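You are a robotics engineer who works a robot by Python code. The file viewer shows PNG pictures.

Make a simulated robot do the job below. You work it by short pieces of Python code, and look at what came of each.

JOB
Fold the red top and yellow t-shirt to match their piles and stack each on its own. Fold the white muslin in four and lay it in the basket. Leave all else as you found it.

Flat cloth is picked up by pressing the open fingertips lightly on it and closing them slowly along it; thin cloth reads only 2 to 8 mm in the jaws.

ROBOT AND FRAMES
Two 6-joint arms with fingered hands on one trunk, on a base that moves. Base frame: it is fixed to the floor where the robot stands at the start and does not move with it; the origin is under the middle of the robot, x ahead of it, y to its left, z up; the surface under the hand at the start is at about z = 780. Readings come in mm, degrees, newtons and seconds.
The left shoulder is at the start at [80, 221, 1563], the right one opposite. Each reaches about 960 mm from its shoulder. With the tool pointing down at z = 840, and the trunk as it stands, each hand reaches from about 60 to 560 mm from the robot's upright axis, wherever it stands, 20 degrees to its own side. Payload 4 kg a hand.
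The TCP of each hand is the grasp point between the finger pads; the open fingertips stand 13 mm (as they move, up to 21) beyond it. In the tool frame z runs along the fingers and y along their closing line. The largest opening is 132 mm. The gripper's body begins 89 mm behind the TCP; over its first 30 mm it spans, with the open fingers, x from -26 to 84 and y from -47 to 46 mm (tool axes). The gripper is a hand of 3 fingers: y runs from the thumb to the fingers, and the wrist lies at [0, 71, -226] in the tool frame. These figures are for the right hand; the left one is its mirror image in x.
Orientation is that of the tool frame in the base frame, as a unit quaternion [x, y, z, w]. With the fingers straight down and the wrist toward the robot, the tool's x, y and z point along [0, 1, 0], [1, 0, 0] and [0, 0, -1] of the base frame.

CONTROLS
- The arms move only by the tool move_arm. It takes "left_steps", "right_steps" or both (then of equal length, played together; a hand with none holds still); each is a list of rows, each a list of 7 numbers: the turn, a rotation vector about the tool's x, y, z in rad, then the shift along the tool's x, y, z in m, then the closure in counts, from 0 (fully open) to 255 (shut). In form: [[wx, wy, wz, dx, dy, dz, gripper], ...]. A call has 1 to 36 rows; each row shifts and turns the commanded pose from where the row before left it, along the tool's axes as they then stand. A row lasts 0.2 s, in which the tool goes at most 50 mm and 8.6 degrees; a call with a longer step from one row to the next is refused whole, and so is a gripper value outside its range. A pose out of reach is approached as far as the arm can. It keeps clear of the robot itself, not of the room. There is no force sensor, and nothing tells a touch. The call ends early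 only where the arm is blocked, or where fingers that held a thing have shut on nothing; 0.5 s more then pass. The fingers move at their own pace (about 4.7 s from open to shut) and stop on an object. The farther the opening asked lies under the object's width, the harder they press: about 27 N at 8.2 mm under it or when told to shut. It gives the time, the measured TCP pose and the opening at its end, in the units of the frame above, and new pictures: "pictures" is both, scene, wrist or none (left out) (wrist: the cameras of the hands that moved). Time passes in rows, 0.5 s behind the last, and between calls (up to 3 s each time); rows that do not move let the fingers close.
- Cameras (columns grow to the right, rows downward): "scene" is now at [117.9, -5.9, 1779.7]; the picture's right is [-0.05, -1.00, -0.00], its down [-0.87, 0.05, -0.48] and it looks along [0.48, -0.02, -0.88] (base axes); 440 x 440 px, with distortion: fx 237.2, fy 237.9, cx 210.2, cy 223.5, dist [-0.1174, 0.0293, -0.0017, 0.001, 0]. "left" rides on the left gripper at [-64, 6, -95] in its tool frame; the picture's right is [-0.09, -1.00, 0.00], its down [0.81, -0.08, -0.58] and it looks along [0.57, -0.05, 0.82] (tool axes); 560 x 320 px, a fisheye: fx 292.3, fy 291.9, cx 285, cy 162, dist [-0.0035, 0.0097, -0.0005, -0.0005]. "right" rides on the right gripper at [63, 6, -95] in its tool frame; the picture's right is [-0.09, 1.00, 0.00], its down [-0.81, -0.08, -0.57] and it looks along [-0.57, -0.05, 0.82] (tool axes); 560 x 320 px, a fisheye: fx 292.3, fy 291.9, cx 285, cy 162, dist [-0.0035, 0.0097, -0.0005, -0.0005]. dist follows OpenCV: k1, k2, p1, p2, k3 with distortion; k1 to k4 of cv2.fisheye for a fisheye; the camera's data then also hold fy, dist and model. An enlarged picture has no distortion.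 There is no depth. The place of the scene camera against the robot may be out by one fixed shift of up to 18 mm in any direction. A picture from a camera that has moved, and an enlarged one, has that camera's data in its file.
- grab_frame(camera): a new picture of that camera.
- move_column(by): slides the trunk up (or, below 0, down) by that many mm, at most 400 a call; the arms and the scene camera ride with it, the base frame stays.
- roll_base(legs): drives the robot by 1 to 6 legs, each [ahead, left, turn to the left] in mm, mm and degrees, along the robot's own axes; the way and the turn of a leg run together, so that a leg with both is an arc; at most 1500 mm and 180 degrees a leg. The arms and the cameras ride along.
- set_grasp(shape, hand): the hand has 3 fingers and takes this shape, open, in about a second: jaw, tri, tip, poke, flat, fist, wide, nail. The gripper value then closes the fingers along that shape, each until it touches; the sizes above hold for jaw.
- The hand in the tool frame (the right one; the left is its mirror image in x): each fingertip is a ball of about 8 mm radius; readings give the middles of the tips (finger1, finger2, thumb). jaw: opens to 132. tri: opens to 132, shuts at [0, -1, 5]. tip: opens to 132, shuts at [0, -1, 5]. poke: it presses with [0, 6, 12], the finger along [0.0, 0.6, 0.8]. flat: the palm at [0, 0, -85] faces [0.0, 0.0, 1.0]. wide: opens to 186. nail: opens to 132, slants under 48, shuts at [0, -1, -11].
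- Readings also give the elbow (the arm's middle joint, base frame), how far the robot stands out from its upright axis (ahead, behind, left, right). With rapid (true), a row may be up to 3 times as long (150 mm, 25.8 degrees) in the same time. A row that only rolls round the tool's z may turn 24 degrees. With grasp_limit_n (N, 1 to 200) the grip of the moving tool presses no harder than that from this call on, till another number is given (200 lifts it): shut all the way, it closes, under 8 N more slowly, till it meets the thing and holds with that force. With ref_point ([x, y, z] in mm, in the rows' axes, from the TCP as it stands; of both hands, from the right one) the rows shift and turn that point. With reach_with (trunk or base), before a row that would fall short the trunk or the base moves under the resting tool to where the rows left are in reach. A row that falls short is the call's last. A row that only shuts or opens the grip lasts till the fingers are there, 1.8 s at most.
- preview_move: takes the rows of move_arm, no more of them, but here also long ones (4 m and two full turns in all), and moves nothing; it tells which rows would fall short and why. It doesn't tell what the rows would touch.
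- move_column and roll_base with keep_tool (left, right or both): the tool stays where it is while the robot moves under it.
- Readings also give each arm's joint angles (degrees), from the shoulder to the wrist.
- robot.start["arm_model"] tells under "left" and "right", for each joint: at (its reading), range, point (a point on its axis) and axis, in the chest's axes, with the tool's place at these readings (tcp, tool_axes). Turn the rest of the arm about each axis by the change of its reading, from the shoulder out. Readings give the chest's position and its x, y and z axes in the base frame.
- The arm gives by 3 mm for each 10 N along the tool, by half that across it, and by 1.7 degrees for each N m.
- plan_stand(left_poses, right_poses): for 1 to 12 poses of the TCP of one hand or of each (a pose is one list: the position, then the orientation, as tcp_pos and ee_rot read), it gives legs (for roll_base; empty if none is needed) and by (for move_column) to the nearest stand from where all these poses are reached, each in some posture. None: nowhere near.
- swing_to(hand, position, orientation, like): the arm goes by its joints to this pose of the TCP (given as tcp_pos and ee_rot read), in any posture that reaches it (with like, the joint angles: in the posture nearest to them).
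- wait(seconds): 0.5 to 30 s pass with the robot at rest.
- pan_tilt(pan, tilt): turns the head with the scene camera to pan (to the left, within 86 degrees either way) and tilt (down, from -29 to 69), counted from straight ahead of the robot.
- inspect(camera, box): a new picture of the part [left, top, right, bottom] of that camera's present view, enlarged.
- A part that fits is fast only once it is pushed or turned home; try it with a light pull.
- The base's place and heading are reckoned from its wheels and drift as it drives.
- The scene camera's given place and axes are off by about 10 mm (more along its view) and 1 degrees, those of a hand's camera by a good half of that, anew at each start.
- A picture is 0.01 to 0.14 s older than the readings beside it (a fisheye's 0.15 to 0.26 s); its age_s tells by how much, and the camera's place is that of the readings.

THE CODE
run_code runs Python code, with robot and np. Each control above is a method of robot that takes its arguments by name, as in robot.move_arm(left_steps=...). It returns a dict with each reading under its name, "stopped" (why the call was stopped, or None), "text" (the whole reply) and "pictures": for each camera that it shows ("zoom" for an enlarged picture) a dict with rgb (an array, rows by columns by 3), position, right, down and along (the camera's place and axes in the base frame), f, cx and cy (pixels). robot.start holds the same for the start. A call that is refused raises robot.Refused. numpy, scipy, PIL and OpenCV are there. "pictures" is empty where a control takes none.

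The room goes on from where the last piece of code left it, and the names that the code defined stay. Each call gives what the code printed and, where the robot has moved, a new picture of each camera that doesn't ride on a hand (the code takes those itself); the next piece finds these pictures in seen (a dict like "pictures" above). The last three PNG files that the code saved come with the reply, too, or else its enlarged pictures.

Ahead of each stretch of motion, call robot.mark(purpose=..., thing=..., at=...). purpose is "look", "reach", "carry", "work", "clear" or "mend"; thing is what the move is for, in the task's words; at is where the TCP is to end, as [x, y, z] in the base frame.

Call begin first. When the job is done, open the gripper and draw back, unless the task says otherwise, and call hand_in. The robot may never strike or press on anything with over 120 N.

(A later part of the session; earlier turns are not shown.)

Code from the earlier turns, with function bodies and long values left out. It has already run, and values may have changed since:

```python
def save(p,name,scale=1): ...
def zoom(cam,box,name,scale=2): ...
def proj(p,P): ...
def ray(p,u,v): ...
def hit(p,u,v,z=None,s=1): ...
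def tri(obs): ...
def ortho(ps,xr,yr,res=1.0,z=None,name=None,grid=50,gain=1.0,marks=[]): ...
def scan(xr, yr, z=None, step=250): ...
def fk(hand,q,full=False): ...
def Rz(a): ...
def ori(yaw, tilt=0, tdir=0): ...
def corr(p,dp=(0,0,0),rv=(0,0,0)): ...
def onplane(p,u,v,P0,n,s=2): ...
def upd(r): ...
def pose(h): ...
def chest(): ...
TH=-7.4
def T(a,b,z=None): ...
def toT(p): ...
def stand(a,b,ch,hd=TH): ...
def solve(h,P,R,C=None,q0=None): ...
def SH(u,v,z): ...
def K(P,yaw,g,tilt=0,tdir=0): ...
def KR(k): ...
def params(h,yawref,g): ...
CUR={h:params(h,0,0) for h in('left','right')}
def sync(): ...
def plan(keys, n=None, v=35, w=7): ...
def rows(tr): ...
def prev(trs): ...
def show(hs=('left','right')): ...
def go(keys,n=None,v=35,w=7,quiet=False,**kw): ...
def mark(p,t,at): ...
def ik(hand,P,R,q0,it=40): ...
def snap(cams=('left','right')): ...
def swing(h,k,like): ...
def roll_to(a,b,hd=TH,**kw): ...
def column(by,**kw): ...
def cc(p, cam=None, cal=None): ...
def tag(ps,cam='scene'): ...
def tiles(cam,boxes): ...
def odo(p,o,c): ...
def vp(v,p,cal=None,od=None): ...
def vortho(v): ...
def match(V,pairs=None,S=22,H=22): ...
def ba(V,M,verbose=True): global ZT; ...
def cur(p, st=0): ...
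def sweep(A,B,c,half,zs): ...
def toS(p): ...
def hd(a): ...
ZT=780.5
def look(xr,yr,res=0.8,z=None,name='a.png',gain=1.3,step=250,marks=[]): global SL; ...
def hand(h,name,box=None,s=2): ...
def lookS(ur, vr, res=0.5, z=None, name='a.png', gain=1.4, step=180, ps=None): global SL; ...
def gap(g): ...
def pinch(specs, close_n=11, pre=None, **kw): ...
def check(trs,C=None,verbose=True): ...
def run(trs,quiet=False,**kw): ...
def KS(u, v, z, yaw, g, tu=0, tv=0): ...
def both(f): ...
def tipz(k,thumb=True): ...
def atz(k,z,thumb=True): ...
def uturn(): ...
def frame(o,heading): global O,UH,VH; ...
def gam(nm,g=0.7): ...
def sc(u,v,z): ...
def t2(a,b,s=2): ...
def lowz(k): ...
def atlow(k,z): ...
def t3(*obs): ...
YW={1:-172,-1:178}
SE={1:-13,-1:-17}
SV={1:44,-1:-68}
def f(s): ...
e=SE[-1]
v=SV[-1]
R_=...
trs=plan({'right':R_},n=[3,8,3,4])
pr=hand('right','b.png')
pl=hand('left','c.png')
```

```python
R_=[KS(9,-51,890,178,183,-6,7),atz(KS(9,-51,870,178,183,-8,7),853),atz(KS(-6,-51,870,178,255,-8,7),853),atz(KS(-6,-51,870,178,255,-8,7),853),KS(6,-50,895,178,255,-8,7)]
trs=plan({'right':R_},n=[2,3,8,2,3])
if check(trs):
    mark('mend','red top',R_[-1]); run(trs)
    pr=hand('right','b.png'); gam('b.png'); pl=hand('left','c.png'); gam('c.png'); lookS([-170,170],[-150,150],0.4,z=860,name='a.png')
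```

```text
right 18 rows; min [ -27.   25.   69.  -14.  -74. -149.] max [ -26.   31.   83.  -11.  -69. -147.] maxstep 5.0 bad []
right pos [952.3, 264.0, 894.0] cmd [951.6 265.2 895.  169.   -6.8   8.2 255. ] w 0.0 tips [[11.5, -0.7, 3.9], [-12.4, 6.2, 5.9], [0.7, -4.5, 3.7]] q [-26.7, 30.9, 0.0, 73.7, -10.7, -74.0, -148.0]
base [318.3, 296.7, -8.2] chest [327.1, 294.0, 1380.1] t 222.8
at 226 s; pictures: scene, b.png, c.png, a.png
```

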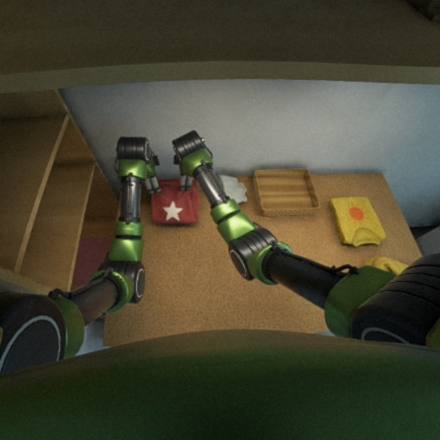

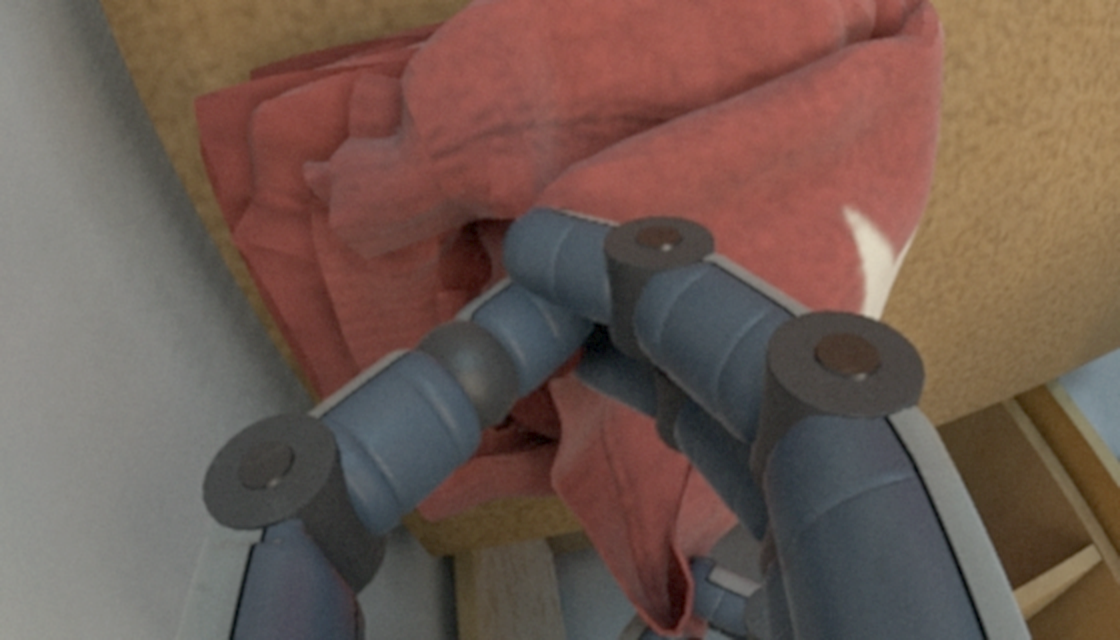

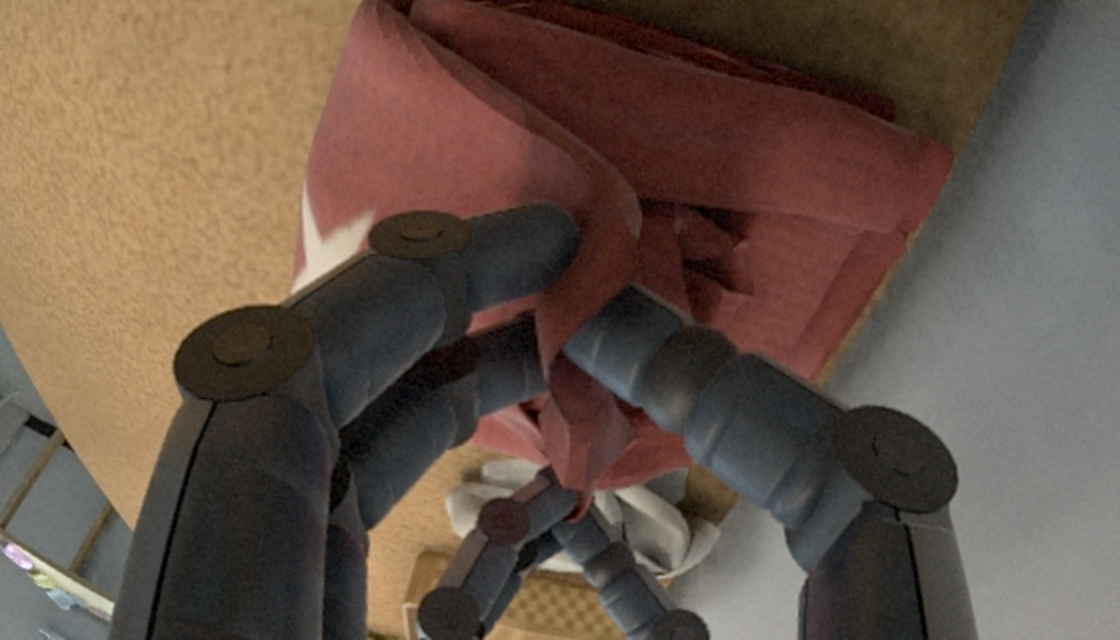

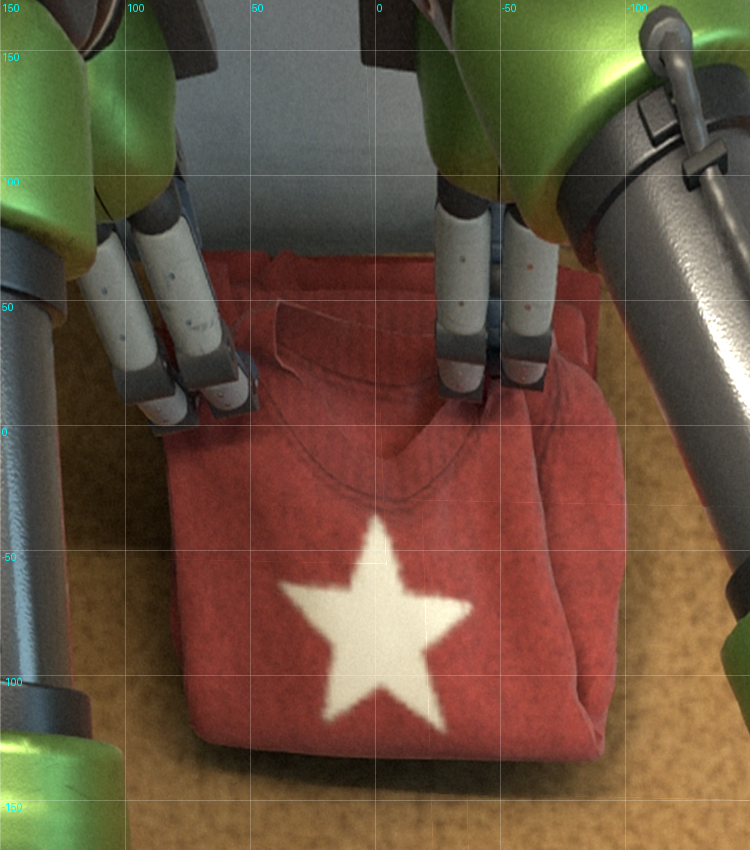

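```python
L=[KS(20,54,905,YW[1],255,-6,-6),KS(46,52,870,YW[1],255,-10,-6)]
R_=[KS(40,-53,897,178,255,-8,6),KS(64,-54,870,178,255,-10,6)]
trs=plan({'left':L,'right':R_},n=[4,5])
if check(trs):
    mark('mend','red top',L[-1]); run(trs)
    pr=hand('right','b.png'); gam('b.png'); pl=hand('left','c.png'); gam('c.png'); lookS([-170,170],[-150,150],0.4,z=850,name='a.png')
```

```text
left 9 rows; min [  -5.   19.   72.   -3.  -81. -167.] max [  -5.   30.   95.   -2.  -72. -166.] maxstep 4.0 bad []
right 9 rows; min [ -26.   31.   48.  -11.  -74. -149.] max [ -24.   43.   73.  -10.  -63. -148.] maxstep 4.0 bad []
left pos [1008.2, 360.1, 869.3] cmd [1007.1  359.7  870.  -181.   -10.8   -4.4  255. ] w 8.0 tips [[-11.9, 10.3, 3.8], [12.8, 7.7, 3.4], [0.0, -4.2, -0.3]] q [-4.6, 29.1, 0.0, 73.1, -2.1, -72.4, -166.7]
right pos [1008.8, 251.5, 869.2] cmd [1008.3  252.2  870.   169.    -8.9    7.5  255. ] w 0.0 tips [[11.5, -0.7, 3.9], [-12.4, 6.2, 5.9], [0.7, -4.5, 3.7]] q [-23.9, 42.4, 0.0, 50.0, -9.8, -63.5, -149.0]
base [318.3, 296.7, -8.2] chest [327.6, 293.9, 1380.1] t 228.8
at 229 s; pictures: scene, b.png, c.png, a.png
```

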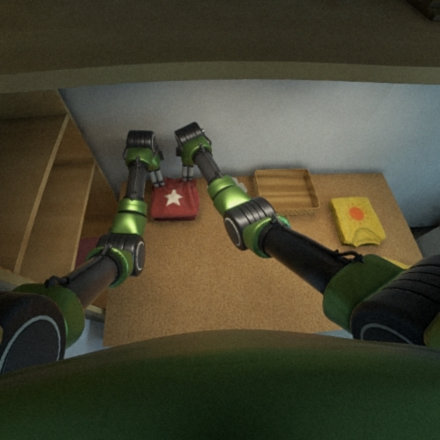

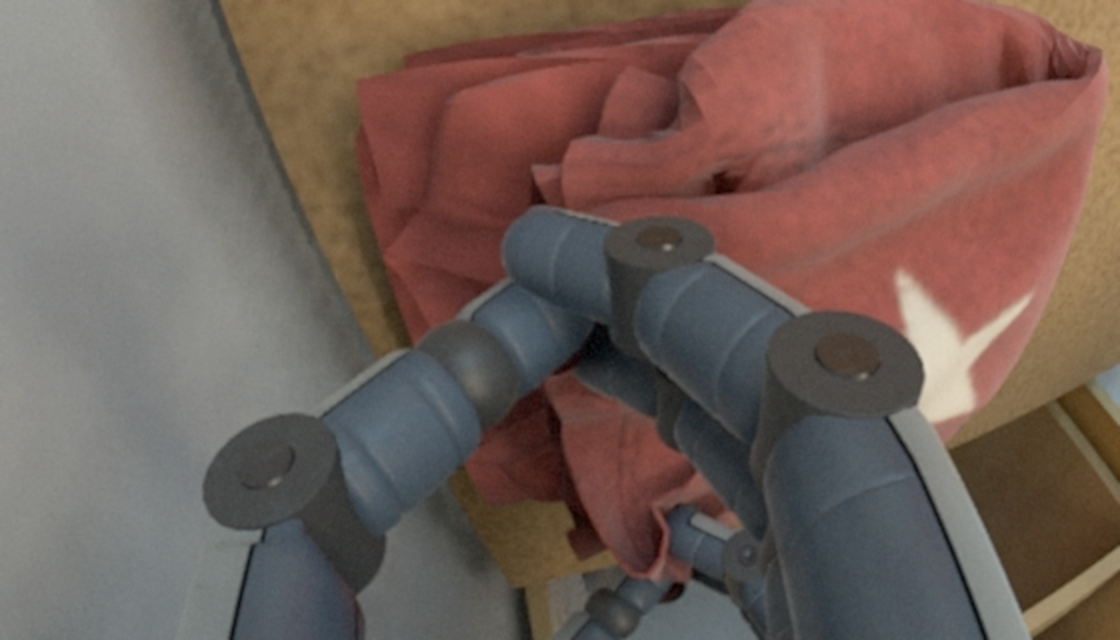

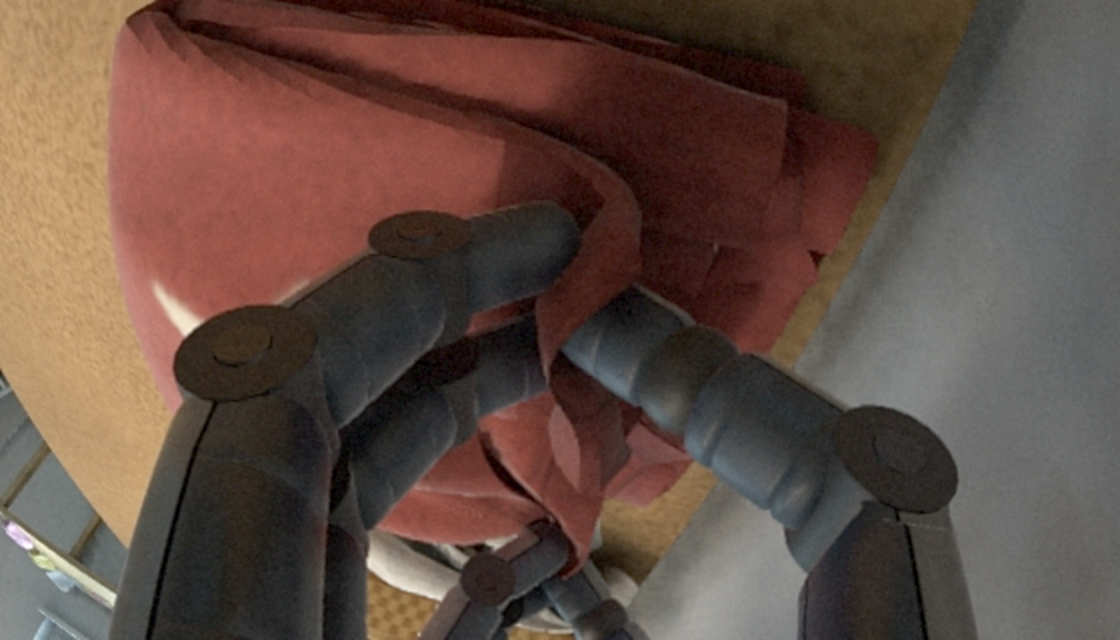

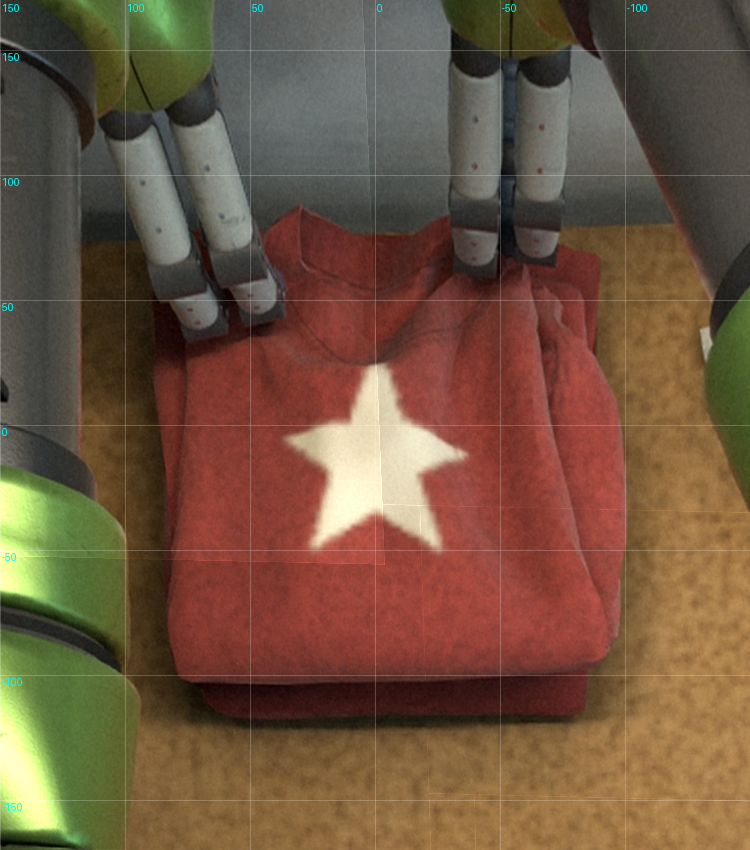

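```python
L=[KS(52,52,869,YW[1],205,-4,-6),KS(54,58,905,YW[1],195,2,-8),KS(-20,130,950,YW[1],180,12,-12)]
R_=[KS(64,-54,869,178,210,-2,6),KS(62,-60,905,178,195,3,8),KS(-30,-135,950,170,180,12,12)]
trs=plan({'left':L,'right':R_},n=[5,3,5])
if check(trs):
    mark('clear','red top',L[-1]); run(trs)
    pr=hand('right','b.png'); gam('b.png'); pl=hand('left','c.png'); gam('c.png'); lookS([-150,150],[-150,150],0.35,z=850,name='a.png')
```

```text
left 13 rows; min [  -5.    9.   72.   -3.  -72. -172.] max [   7.   30.  111.    8.  -67. -166.] maxstep 6.0 bad [(10, 0, 96, -68, -169), (11, 0, 102, -69, -171), (12, 3, 107, -69, -172), (13, 7, 111, -69, -172)]
right 13 rows; min [ -25.   11.   48.  -17.  -71. -149.] max [ -22.   43.  108.  -10.  -60. -143.] maxstep 9.0 bad []
at 229 s; pictures: none, as the robot has not moved
```

```python
L[-1]=KS(-30,125,945,-152,180,12,-12); L[1][3]+=4
trs=plan({'left':L,'right':R_},n=[5,3,5])
if check(trs):
    mark('clear','red top',L[-1]); run(trs)
    pr=hand('right','b.png'); gam('b.png'); pl=hand('left','c.png'); gam('c.png'); lookS([-150,150],[-150,150],0.35,z=850,name='a.png')
```

```text
left 13 rows; min [  -5.    8.   72.   -6.  -73. -166.] max [   4.   30.  112.   -2.  -67. -151.] maxstep 7.0 bad []
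right 13 rows; min [ -25.   11.   48.  -17.  -71. -149.] max [ -22.   43.  108.  -10.  -60. -143.] maxstep 9.0 bad []
left pos [944.2, 443.4, 944.4] cmd [ 943.4  443.7  945.  -161.    10.   -13.7  180. ] w 36.9 tips [[-12.1, 27.1, 5.2], [12.2, 26.5, 5.9], [-0.5, -27.8, 4.3]] q [4.0, 8.2, 0.0, 112.3, -5.1, -73.4, -151.9]
right pos [903.3, 186.6, 949.1] cmd [902.8 186.9 950.  161.   13.7  10.  180. ] w 38.2 tips [[12.1, 26.8, 4.6], [-11.7, 27.2, 5.7], [-0.7, -27.9, 4.3]] q [-22.7, 10.9, 0.0, 108.6, -17.3, -70.8, -142.7]
base [318.3, 296.7, -8.2] chest [326.1, 293.9, 1380.1] t 232.9
at 233 s; pictures: scene, b.png, c.png, a.png
```

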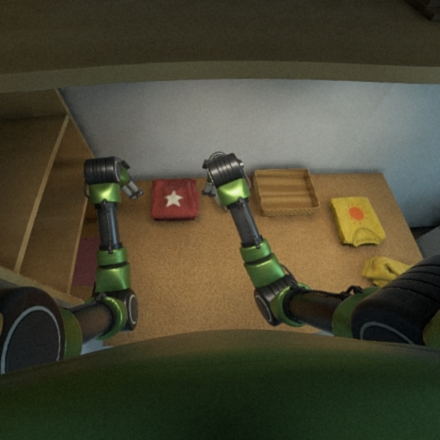

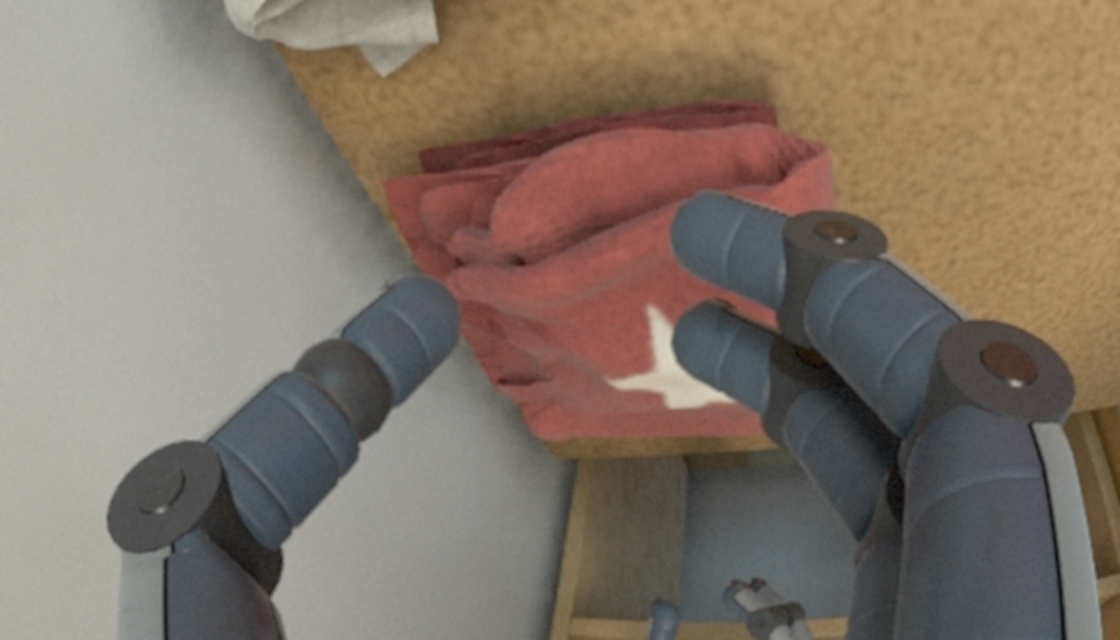

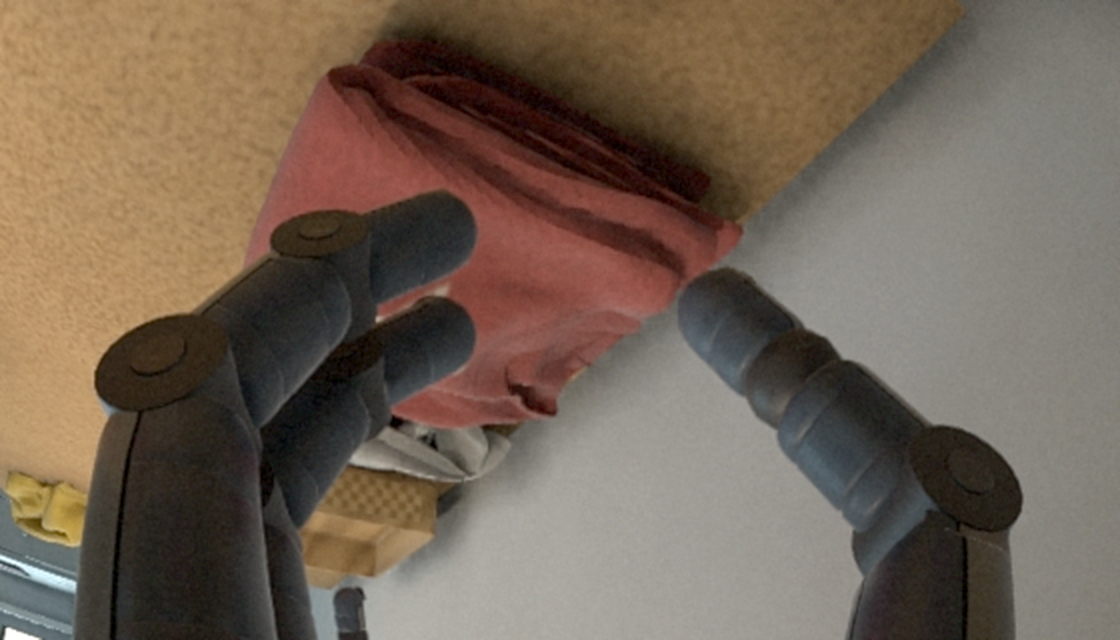

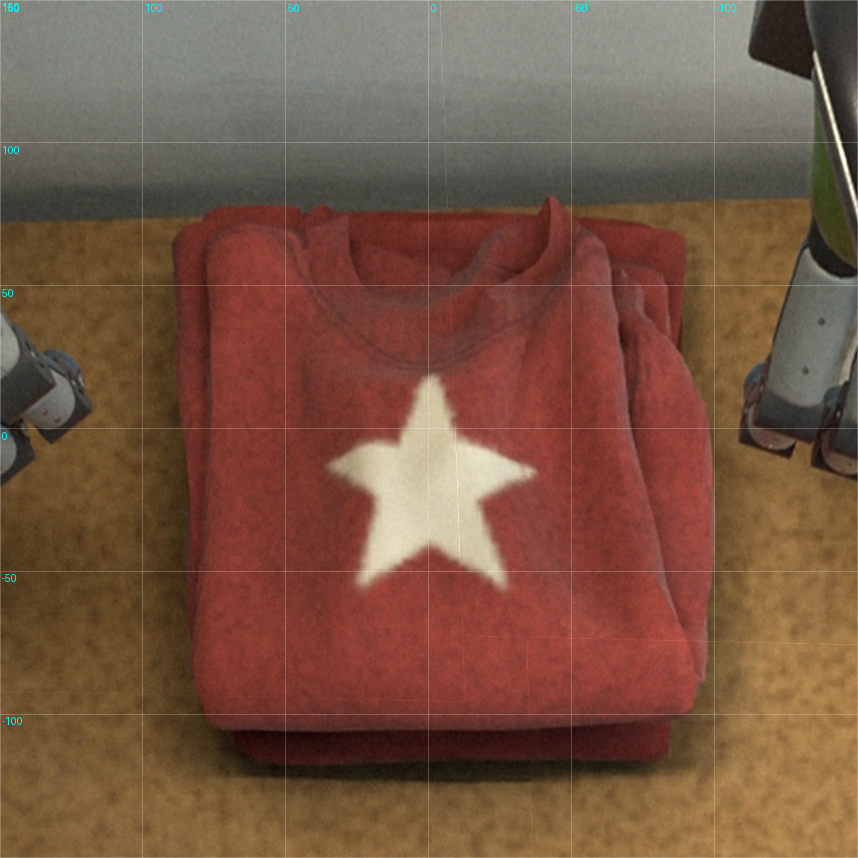

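```python
frame([0,0],TH)   # from here on u,v are the table's axes
mark('reach','yellow t-shirt',T(560,-200,950))
roll_to(100,-250)
print(toS(CUR['left']),toS(CUR['right']))
L=[KS(560,-90,960,-110,170,14,-10)]; R_=[KS(500,-560,985,120,170,16,14)]
trs=plan({'left':L,'right':R_})
if check(trs):
    run(trs)
    pr=hand('right','b.png'); gam('b.png'); pl=hand('left','c.png'); gam('c.png'); lookS([350,700],[-600,-180],0.4,z=800,name='a.png',step=120)
```

```text
roll None [74.2, -262.0, -7.2] [ 107.3 -250.3]
[701.1  -9.1] [ 699.4 -268.9]
left 11 rows; min [ -18.   -4.  111.  -36. -106. -152.] max [   4.    9.  131.   -5.  -73. -104.] maxstep 5.0 bad []
right 11 rows; min [ -22.  -14.  108.  -19.  -90. -143.] max [  22.   11.  145.   -8.  -70. -134.] maxstep 6.0 bad [(11, 0, 145, -90, -137)]
at 237 s; pictures: scene
```

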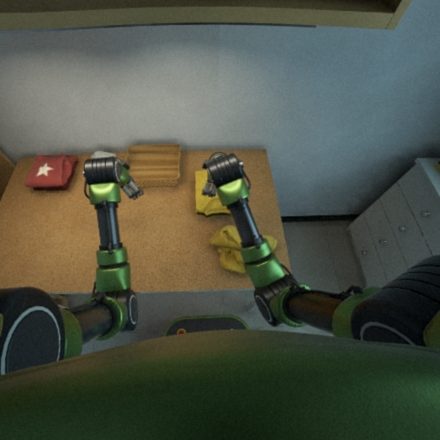

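```python
L=[KS(540,-130,925,-165,170,4,-8)]; R_=[KS(560,-590,935,150,170,4,10)]
trs=plan({'left':L,'right':R_})
if check(trs):
    run(trs)
    pr=hand('right','b.png'); gam('b.png'); pl=hand('left','c.png'); gam('c.png'); lookS([350,700],[-600,-180],0.4,z=800,name='a.png',step=120)
```

```text
left 11 rows; min [ -19.  -10.  111.  -16.  -81. -152.] max [   4.    9.  131.   -5.  -73. -147.] maxstep 3.0 bad []
right 11 rows; min [ -22.   -4.  108.  -17.  -84. -168.] max [  24.   11.  127.    4.  -70. -143.] maxstep 6.0 bad [(11, 0, 127, -84, -168)]
at 237 s; pictures: none, as the robot has not moved
```

```python
R_=[KS(560,-590,935,144,170,4,10)]
trs=plan({'left':L,'right':R_})
if check(trs):
    run(trs)
    pr=hand('right','b.png'); gam('b.png'); pl=hand('left','c.png'); gam('c.png'); lookS([350,700],[-600,-180],0.4,z=800,name='a.png',step=120)
```

```text
left 11 rows; min [ -19.  -10.  111.  -16.  -81. -152.] max [   4.    9.  131.   -5.  -73. -147.] maxstep 3.0 bad []
right 11 rows; min [ -22.   -4.  108.  -17.  -85. -162.] max [  23.   11.  127.   -1.  -70. -143.] maxstep 6.0 bad []
left pos [519.2, -198.0, 924.6] cmd [ 518.8 -198.5  925.  -172.4    2.9   -8.4  170. ] w 41.4 tips [[-12.1, 29.3, 4.4], [12.6, 29.0, 6.0], [0.4, -29.7, 4.2]] q [-19.0, -10.7, 0.0, 131.2, -16.1, -80.6, -146.4]
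right pos [479.1, -657.3, 934.9] cmd [ 479.3 -657.2  935.   136.6    5.3    9.4  170. ] w 42.8 tips [[11.6, 28.4, 4.5], [-12.2, 29.3, 5.7], [-0.1, -31.2, 3.7]] q [22.5, -4.2, 0.0, 127.7, -0.5, -85.0, -162.4]
base [74.2, -262.1, -7.2] chest [78.3, -262.4, 1380.2] t 240.0
at 240 s; pictures: scene, b.png, c.png, a.png
```

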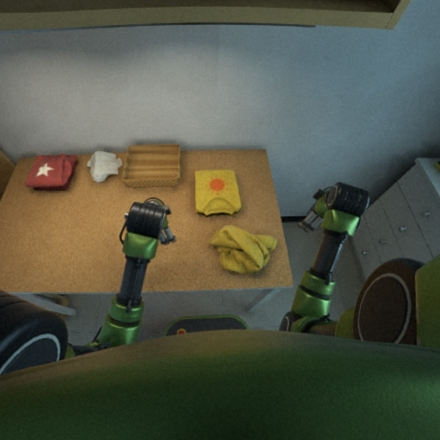

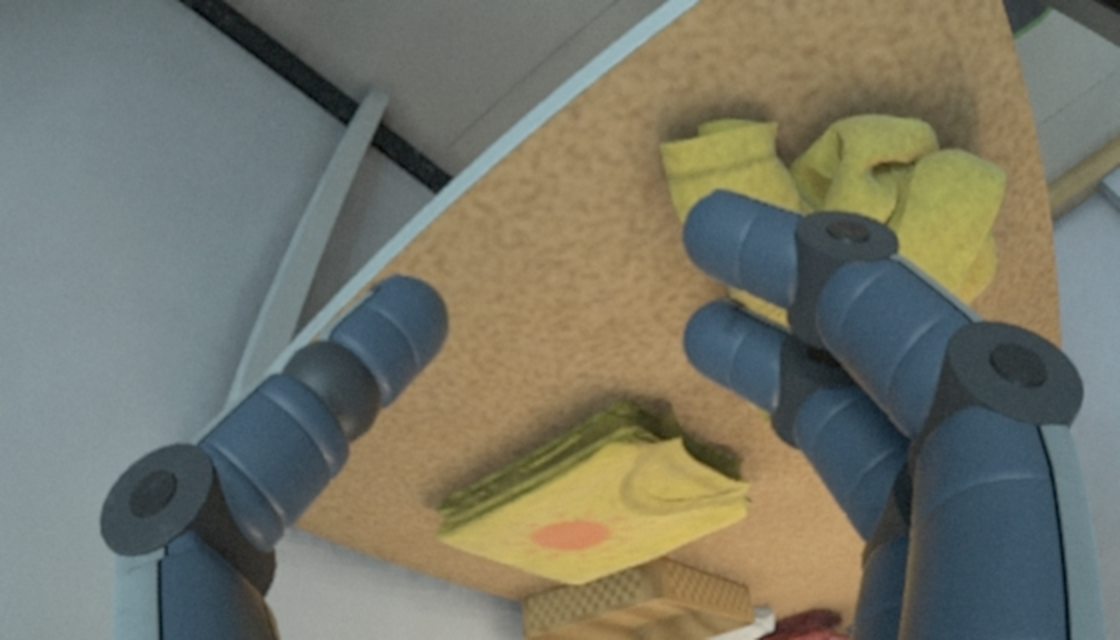

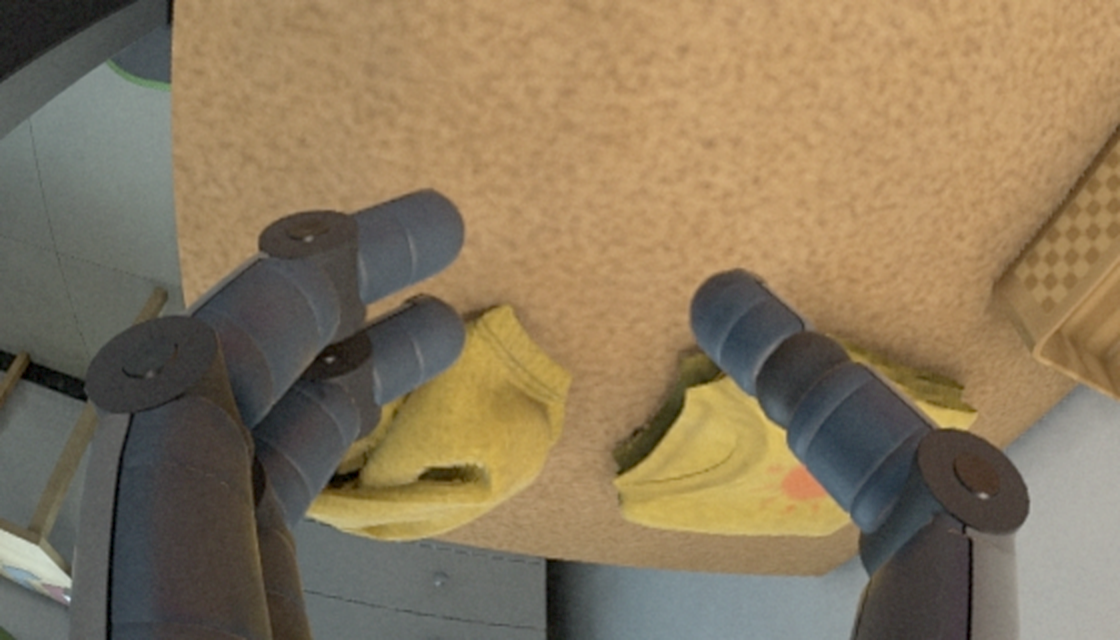

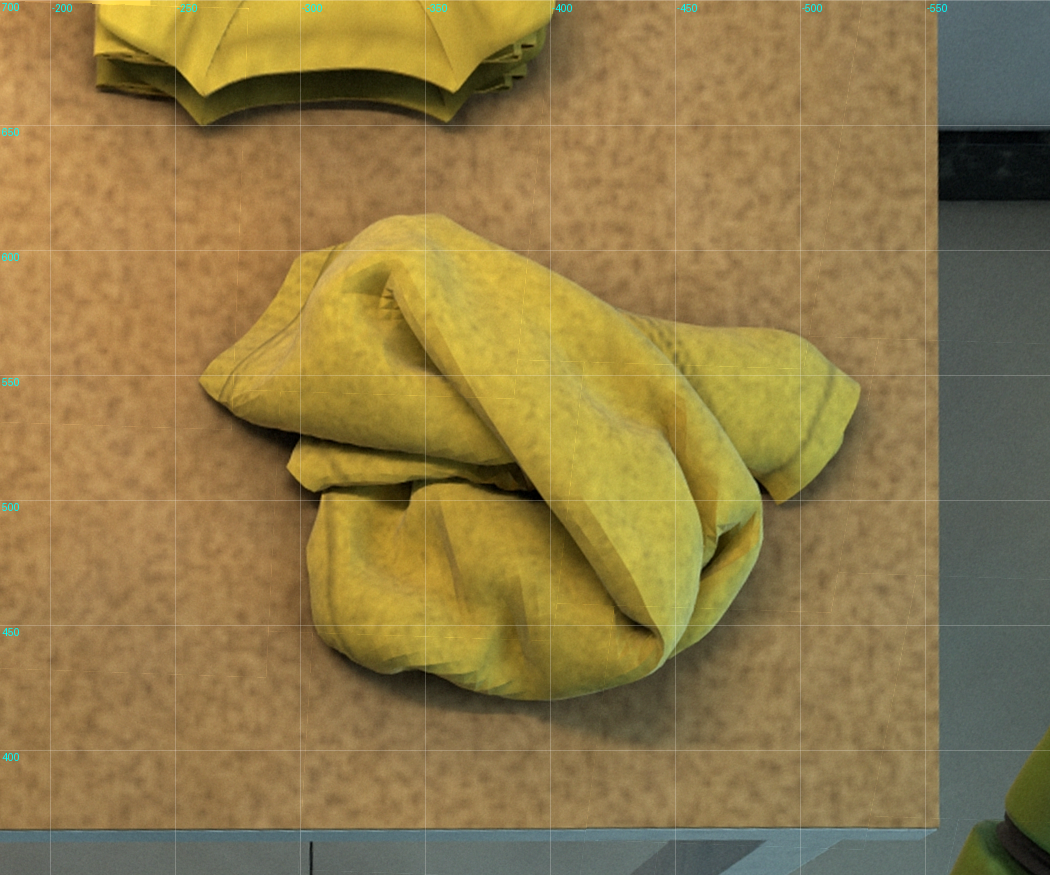

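```python
hand('left','a.png',[200,130,310,240]); gam('a.png',0.9); hand('right','b.png',[320,40,510,170]); gam('b.png',0.9)
z=zoom('scene',[205,215,282,282],'c.png',2.4); gam('c.png',0.8)
```

```text
at 240 s; pictures: a.png, b.png, c.png
```

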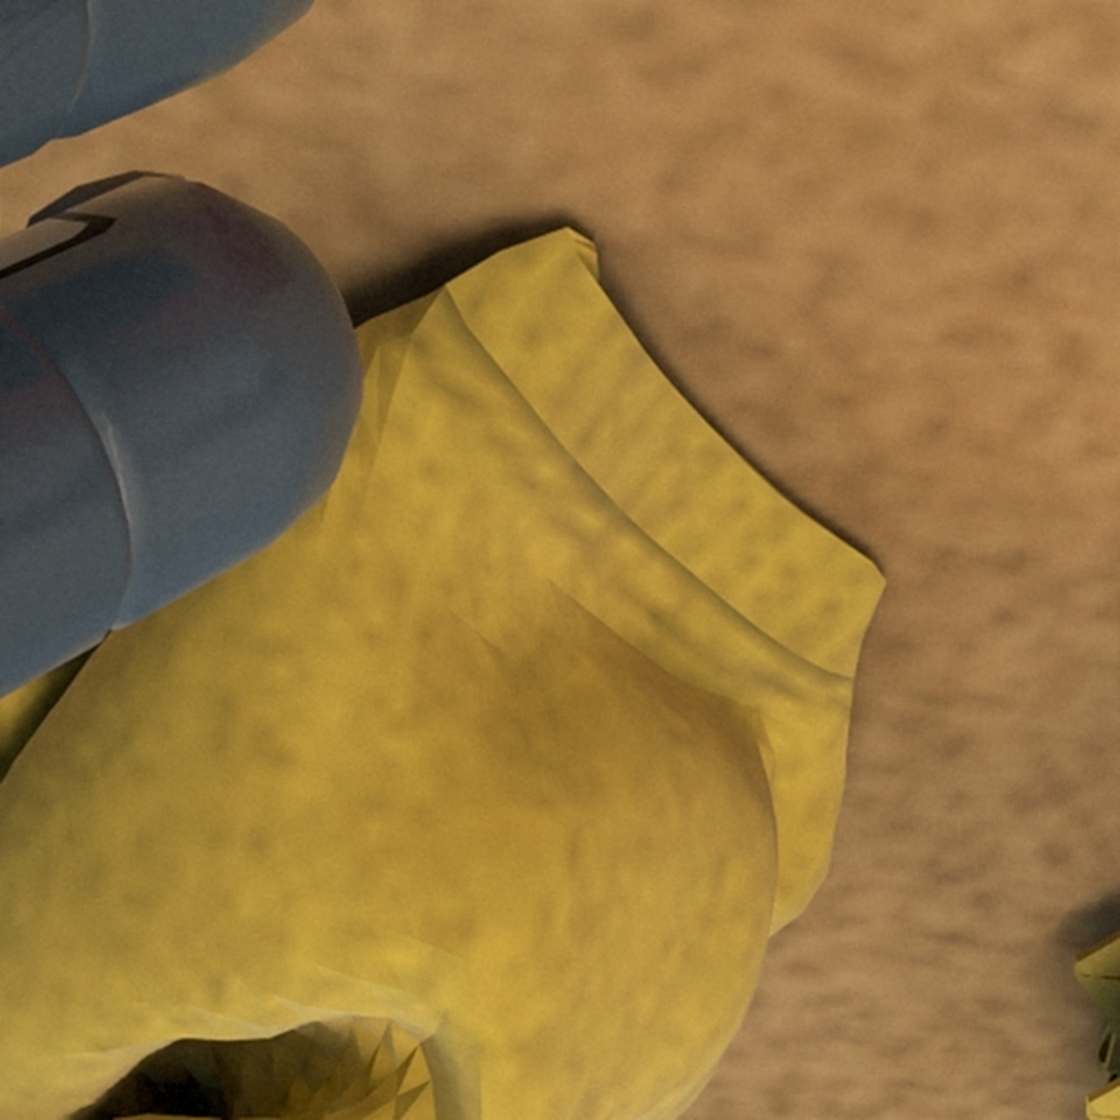

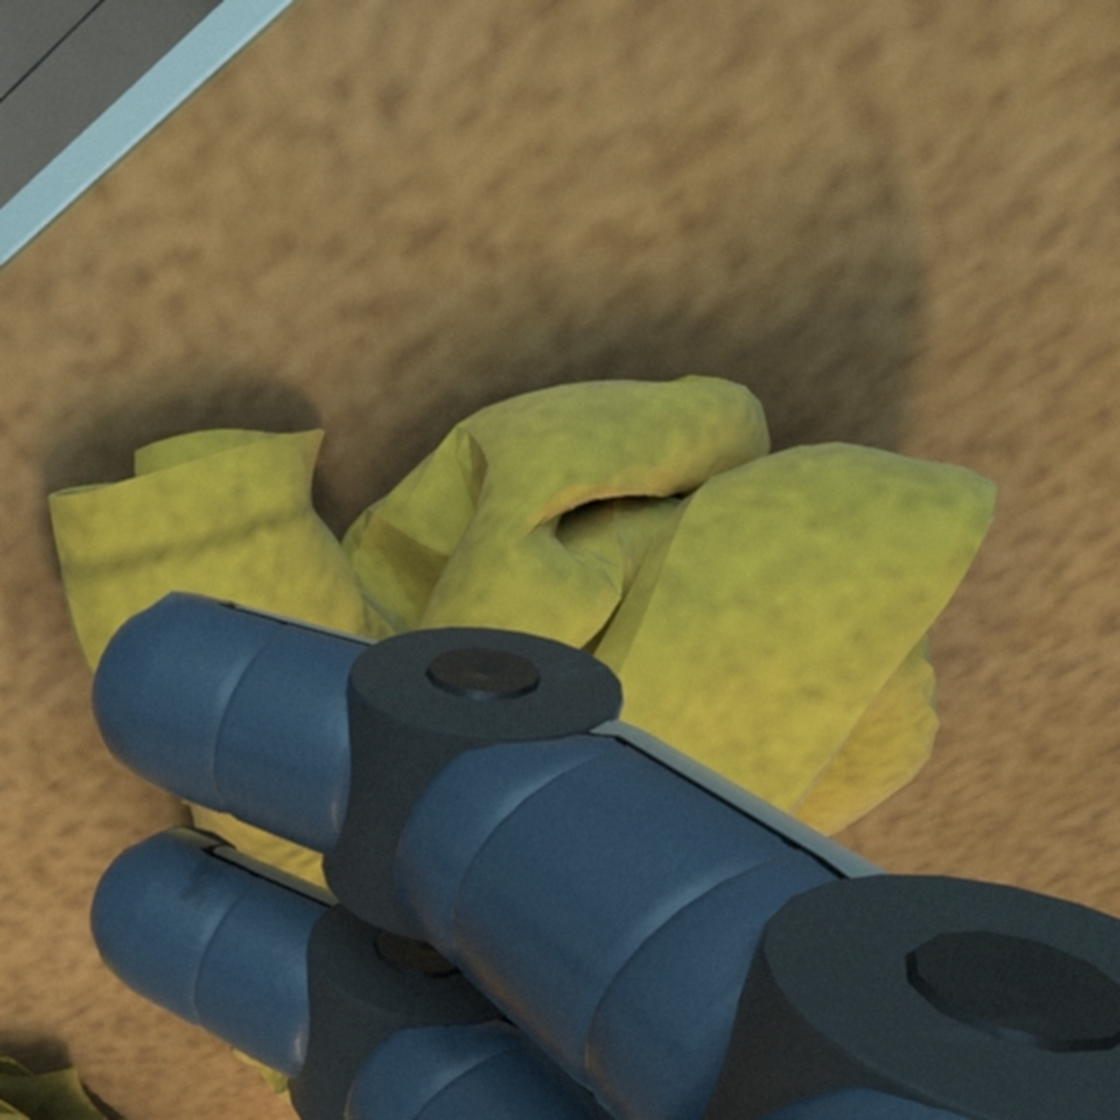

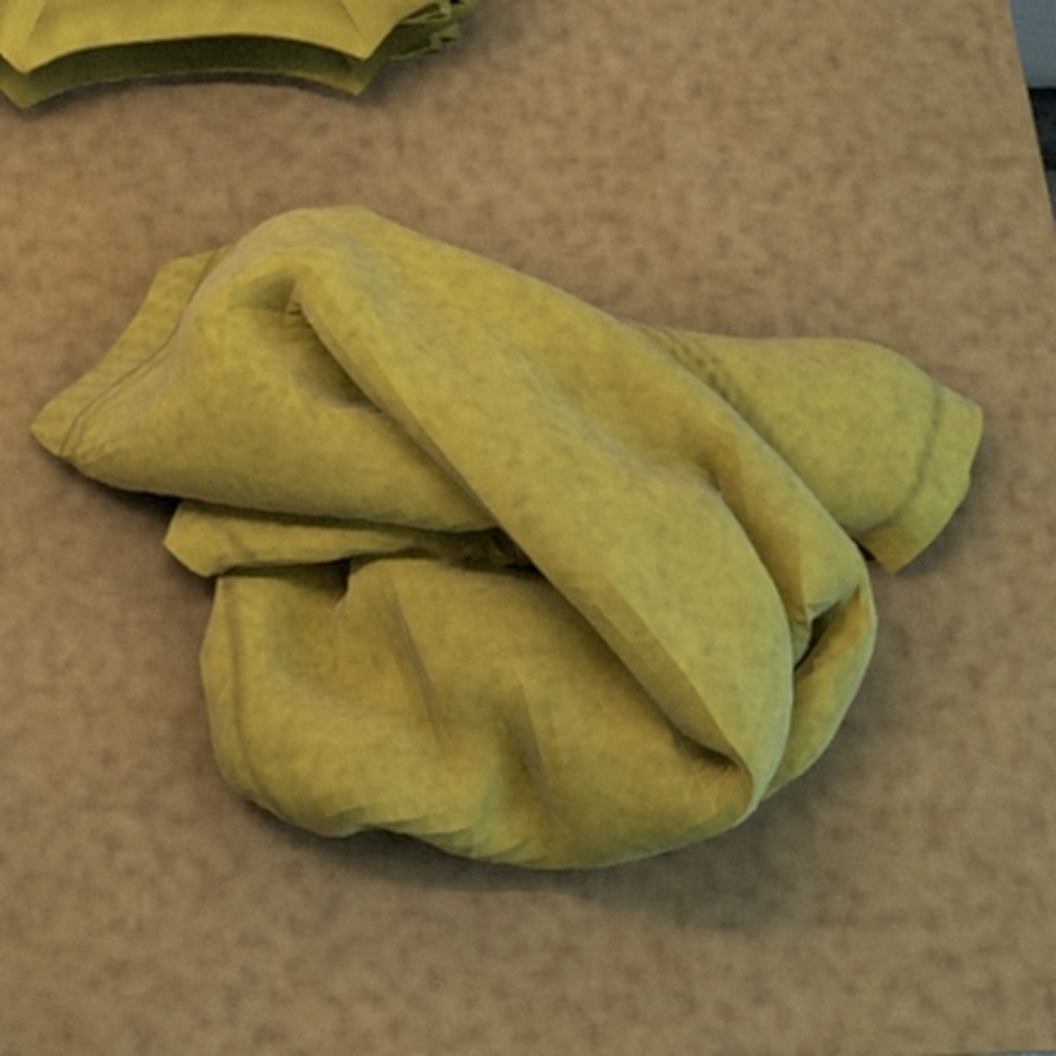

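```python
lookS((340,1050),(-600,100),res=0.8,name='a.png')
save(SL[0],'b.png',2)
lookS((380,680),(-560,-220),res=0.35,name='c.png',z=ZT+15)
```

```text
at 240 s; pictures: a.png, b.png, c.png
```

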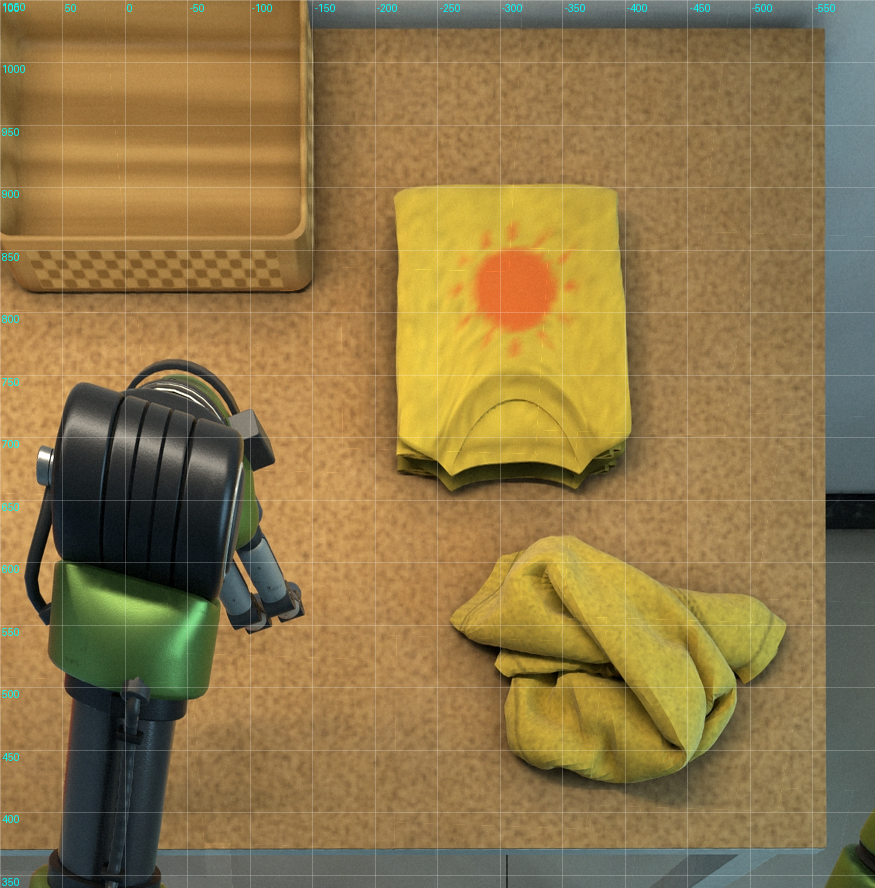

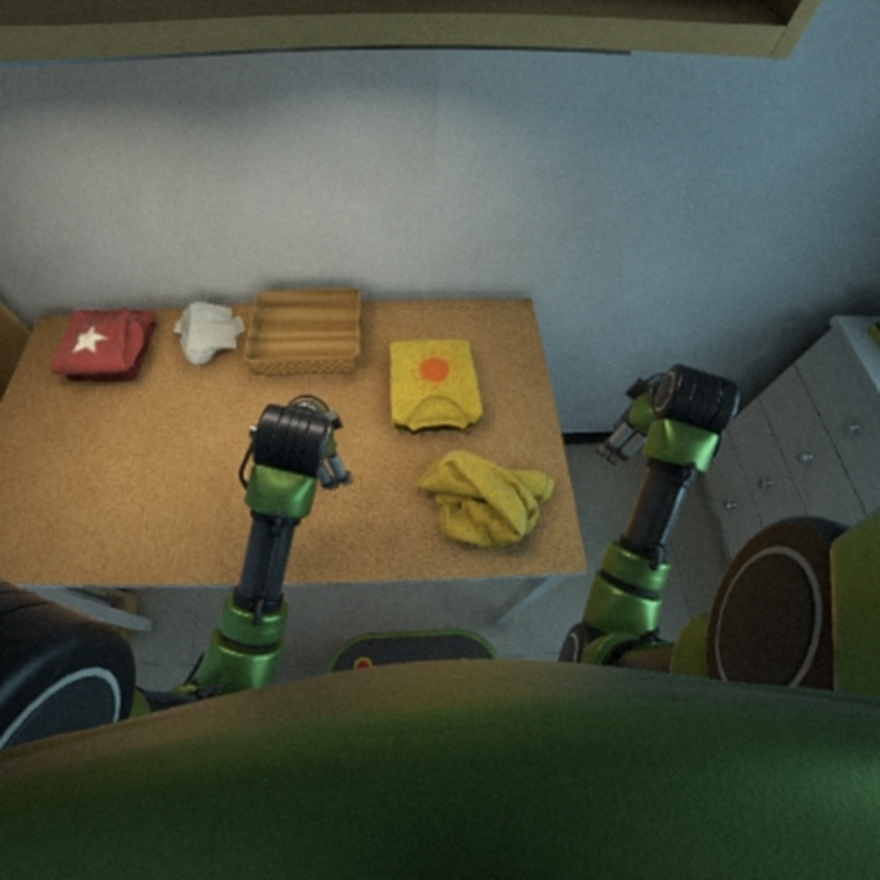

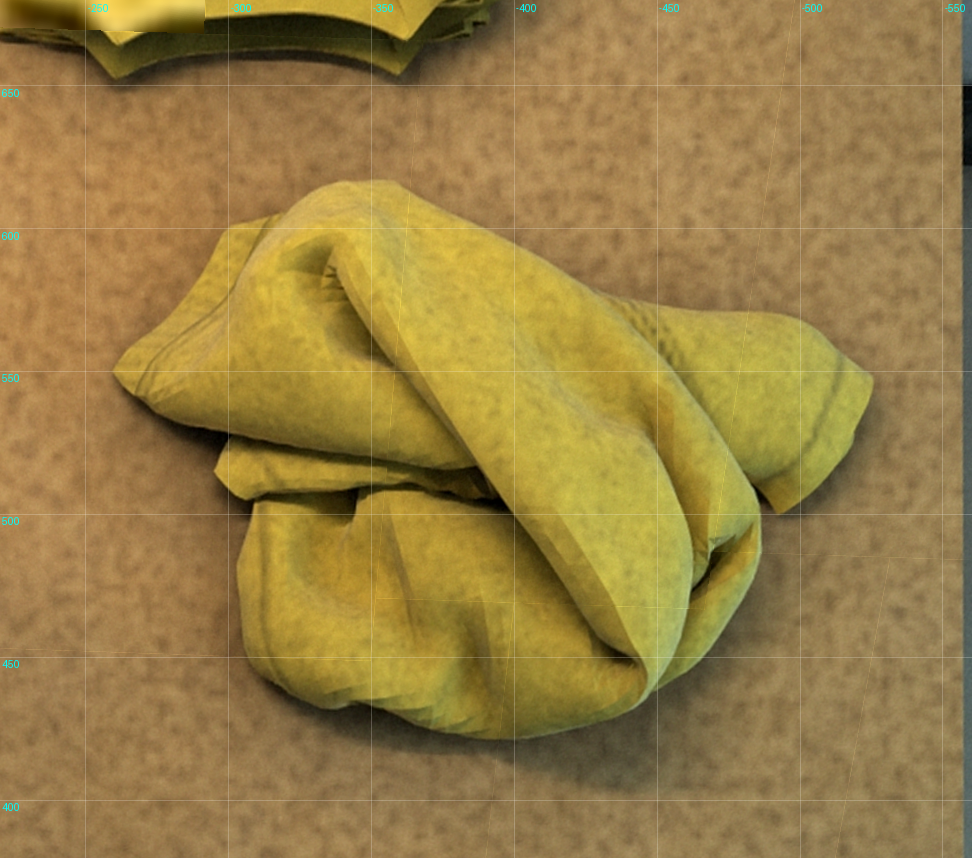

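```python
pl=hand('left','a.png'); pr=hand('right','b.png')
uv,_=proj(pl,[SH(570,-290,795)]); print(uv)
u,v=uv[0]
zl=hand('left','c.png',box=[int(u-70),int(v-45),int(u+70),int(v+45)],s=2); gam('c.png')
print(zl['rgb'].shape)
```

```text
[[256.11638559 183.4580044 ]]
(560, 560, 3)
at 240 s; pictures: a.png, b.png, c.png
```

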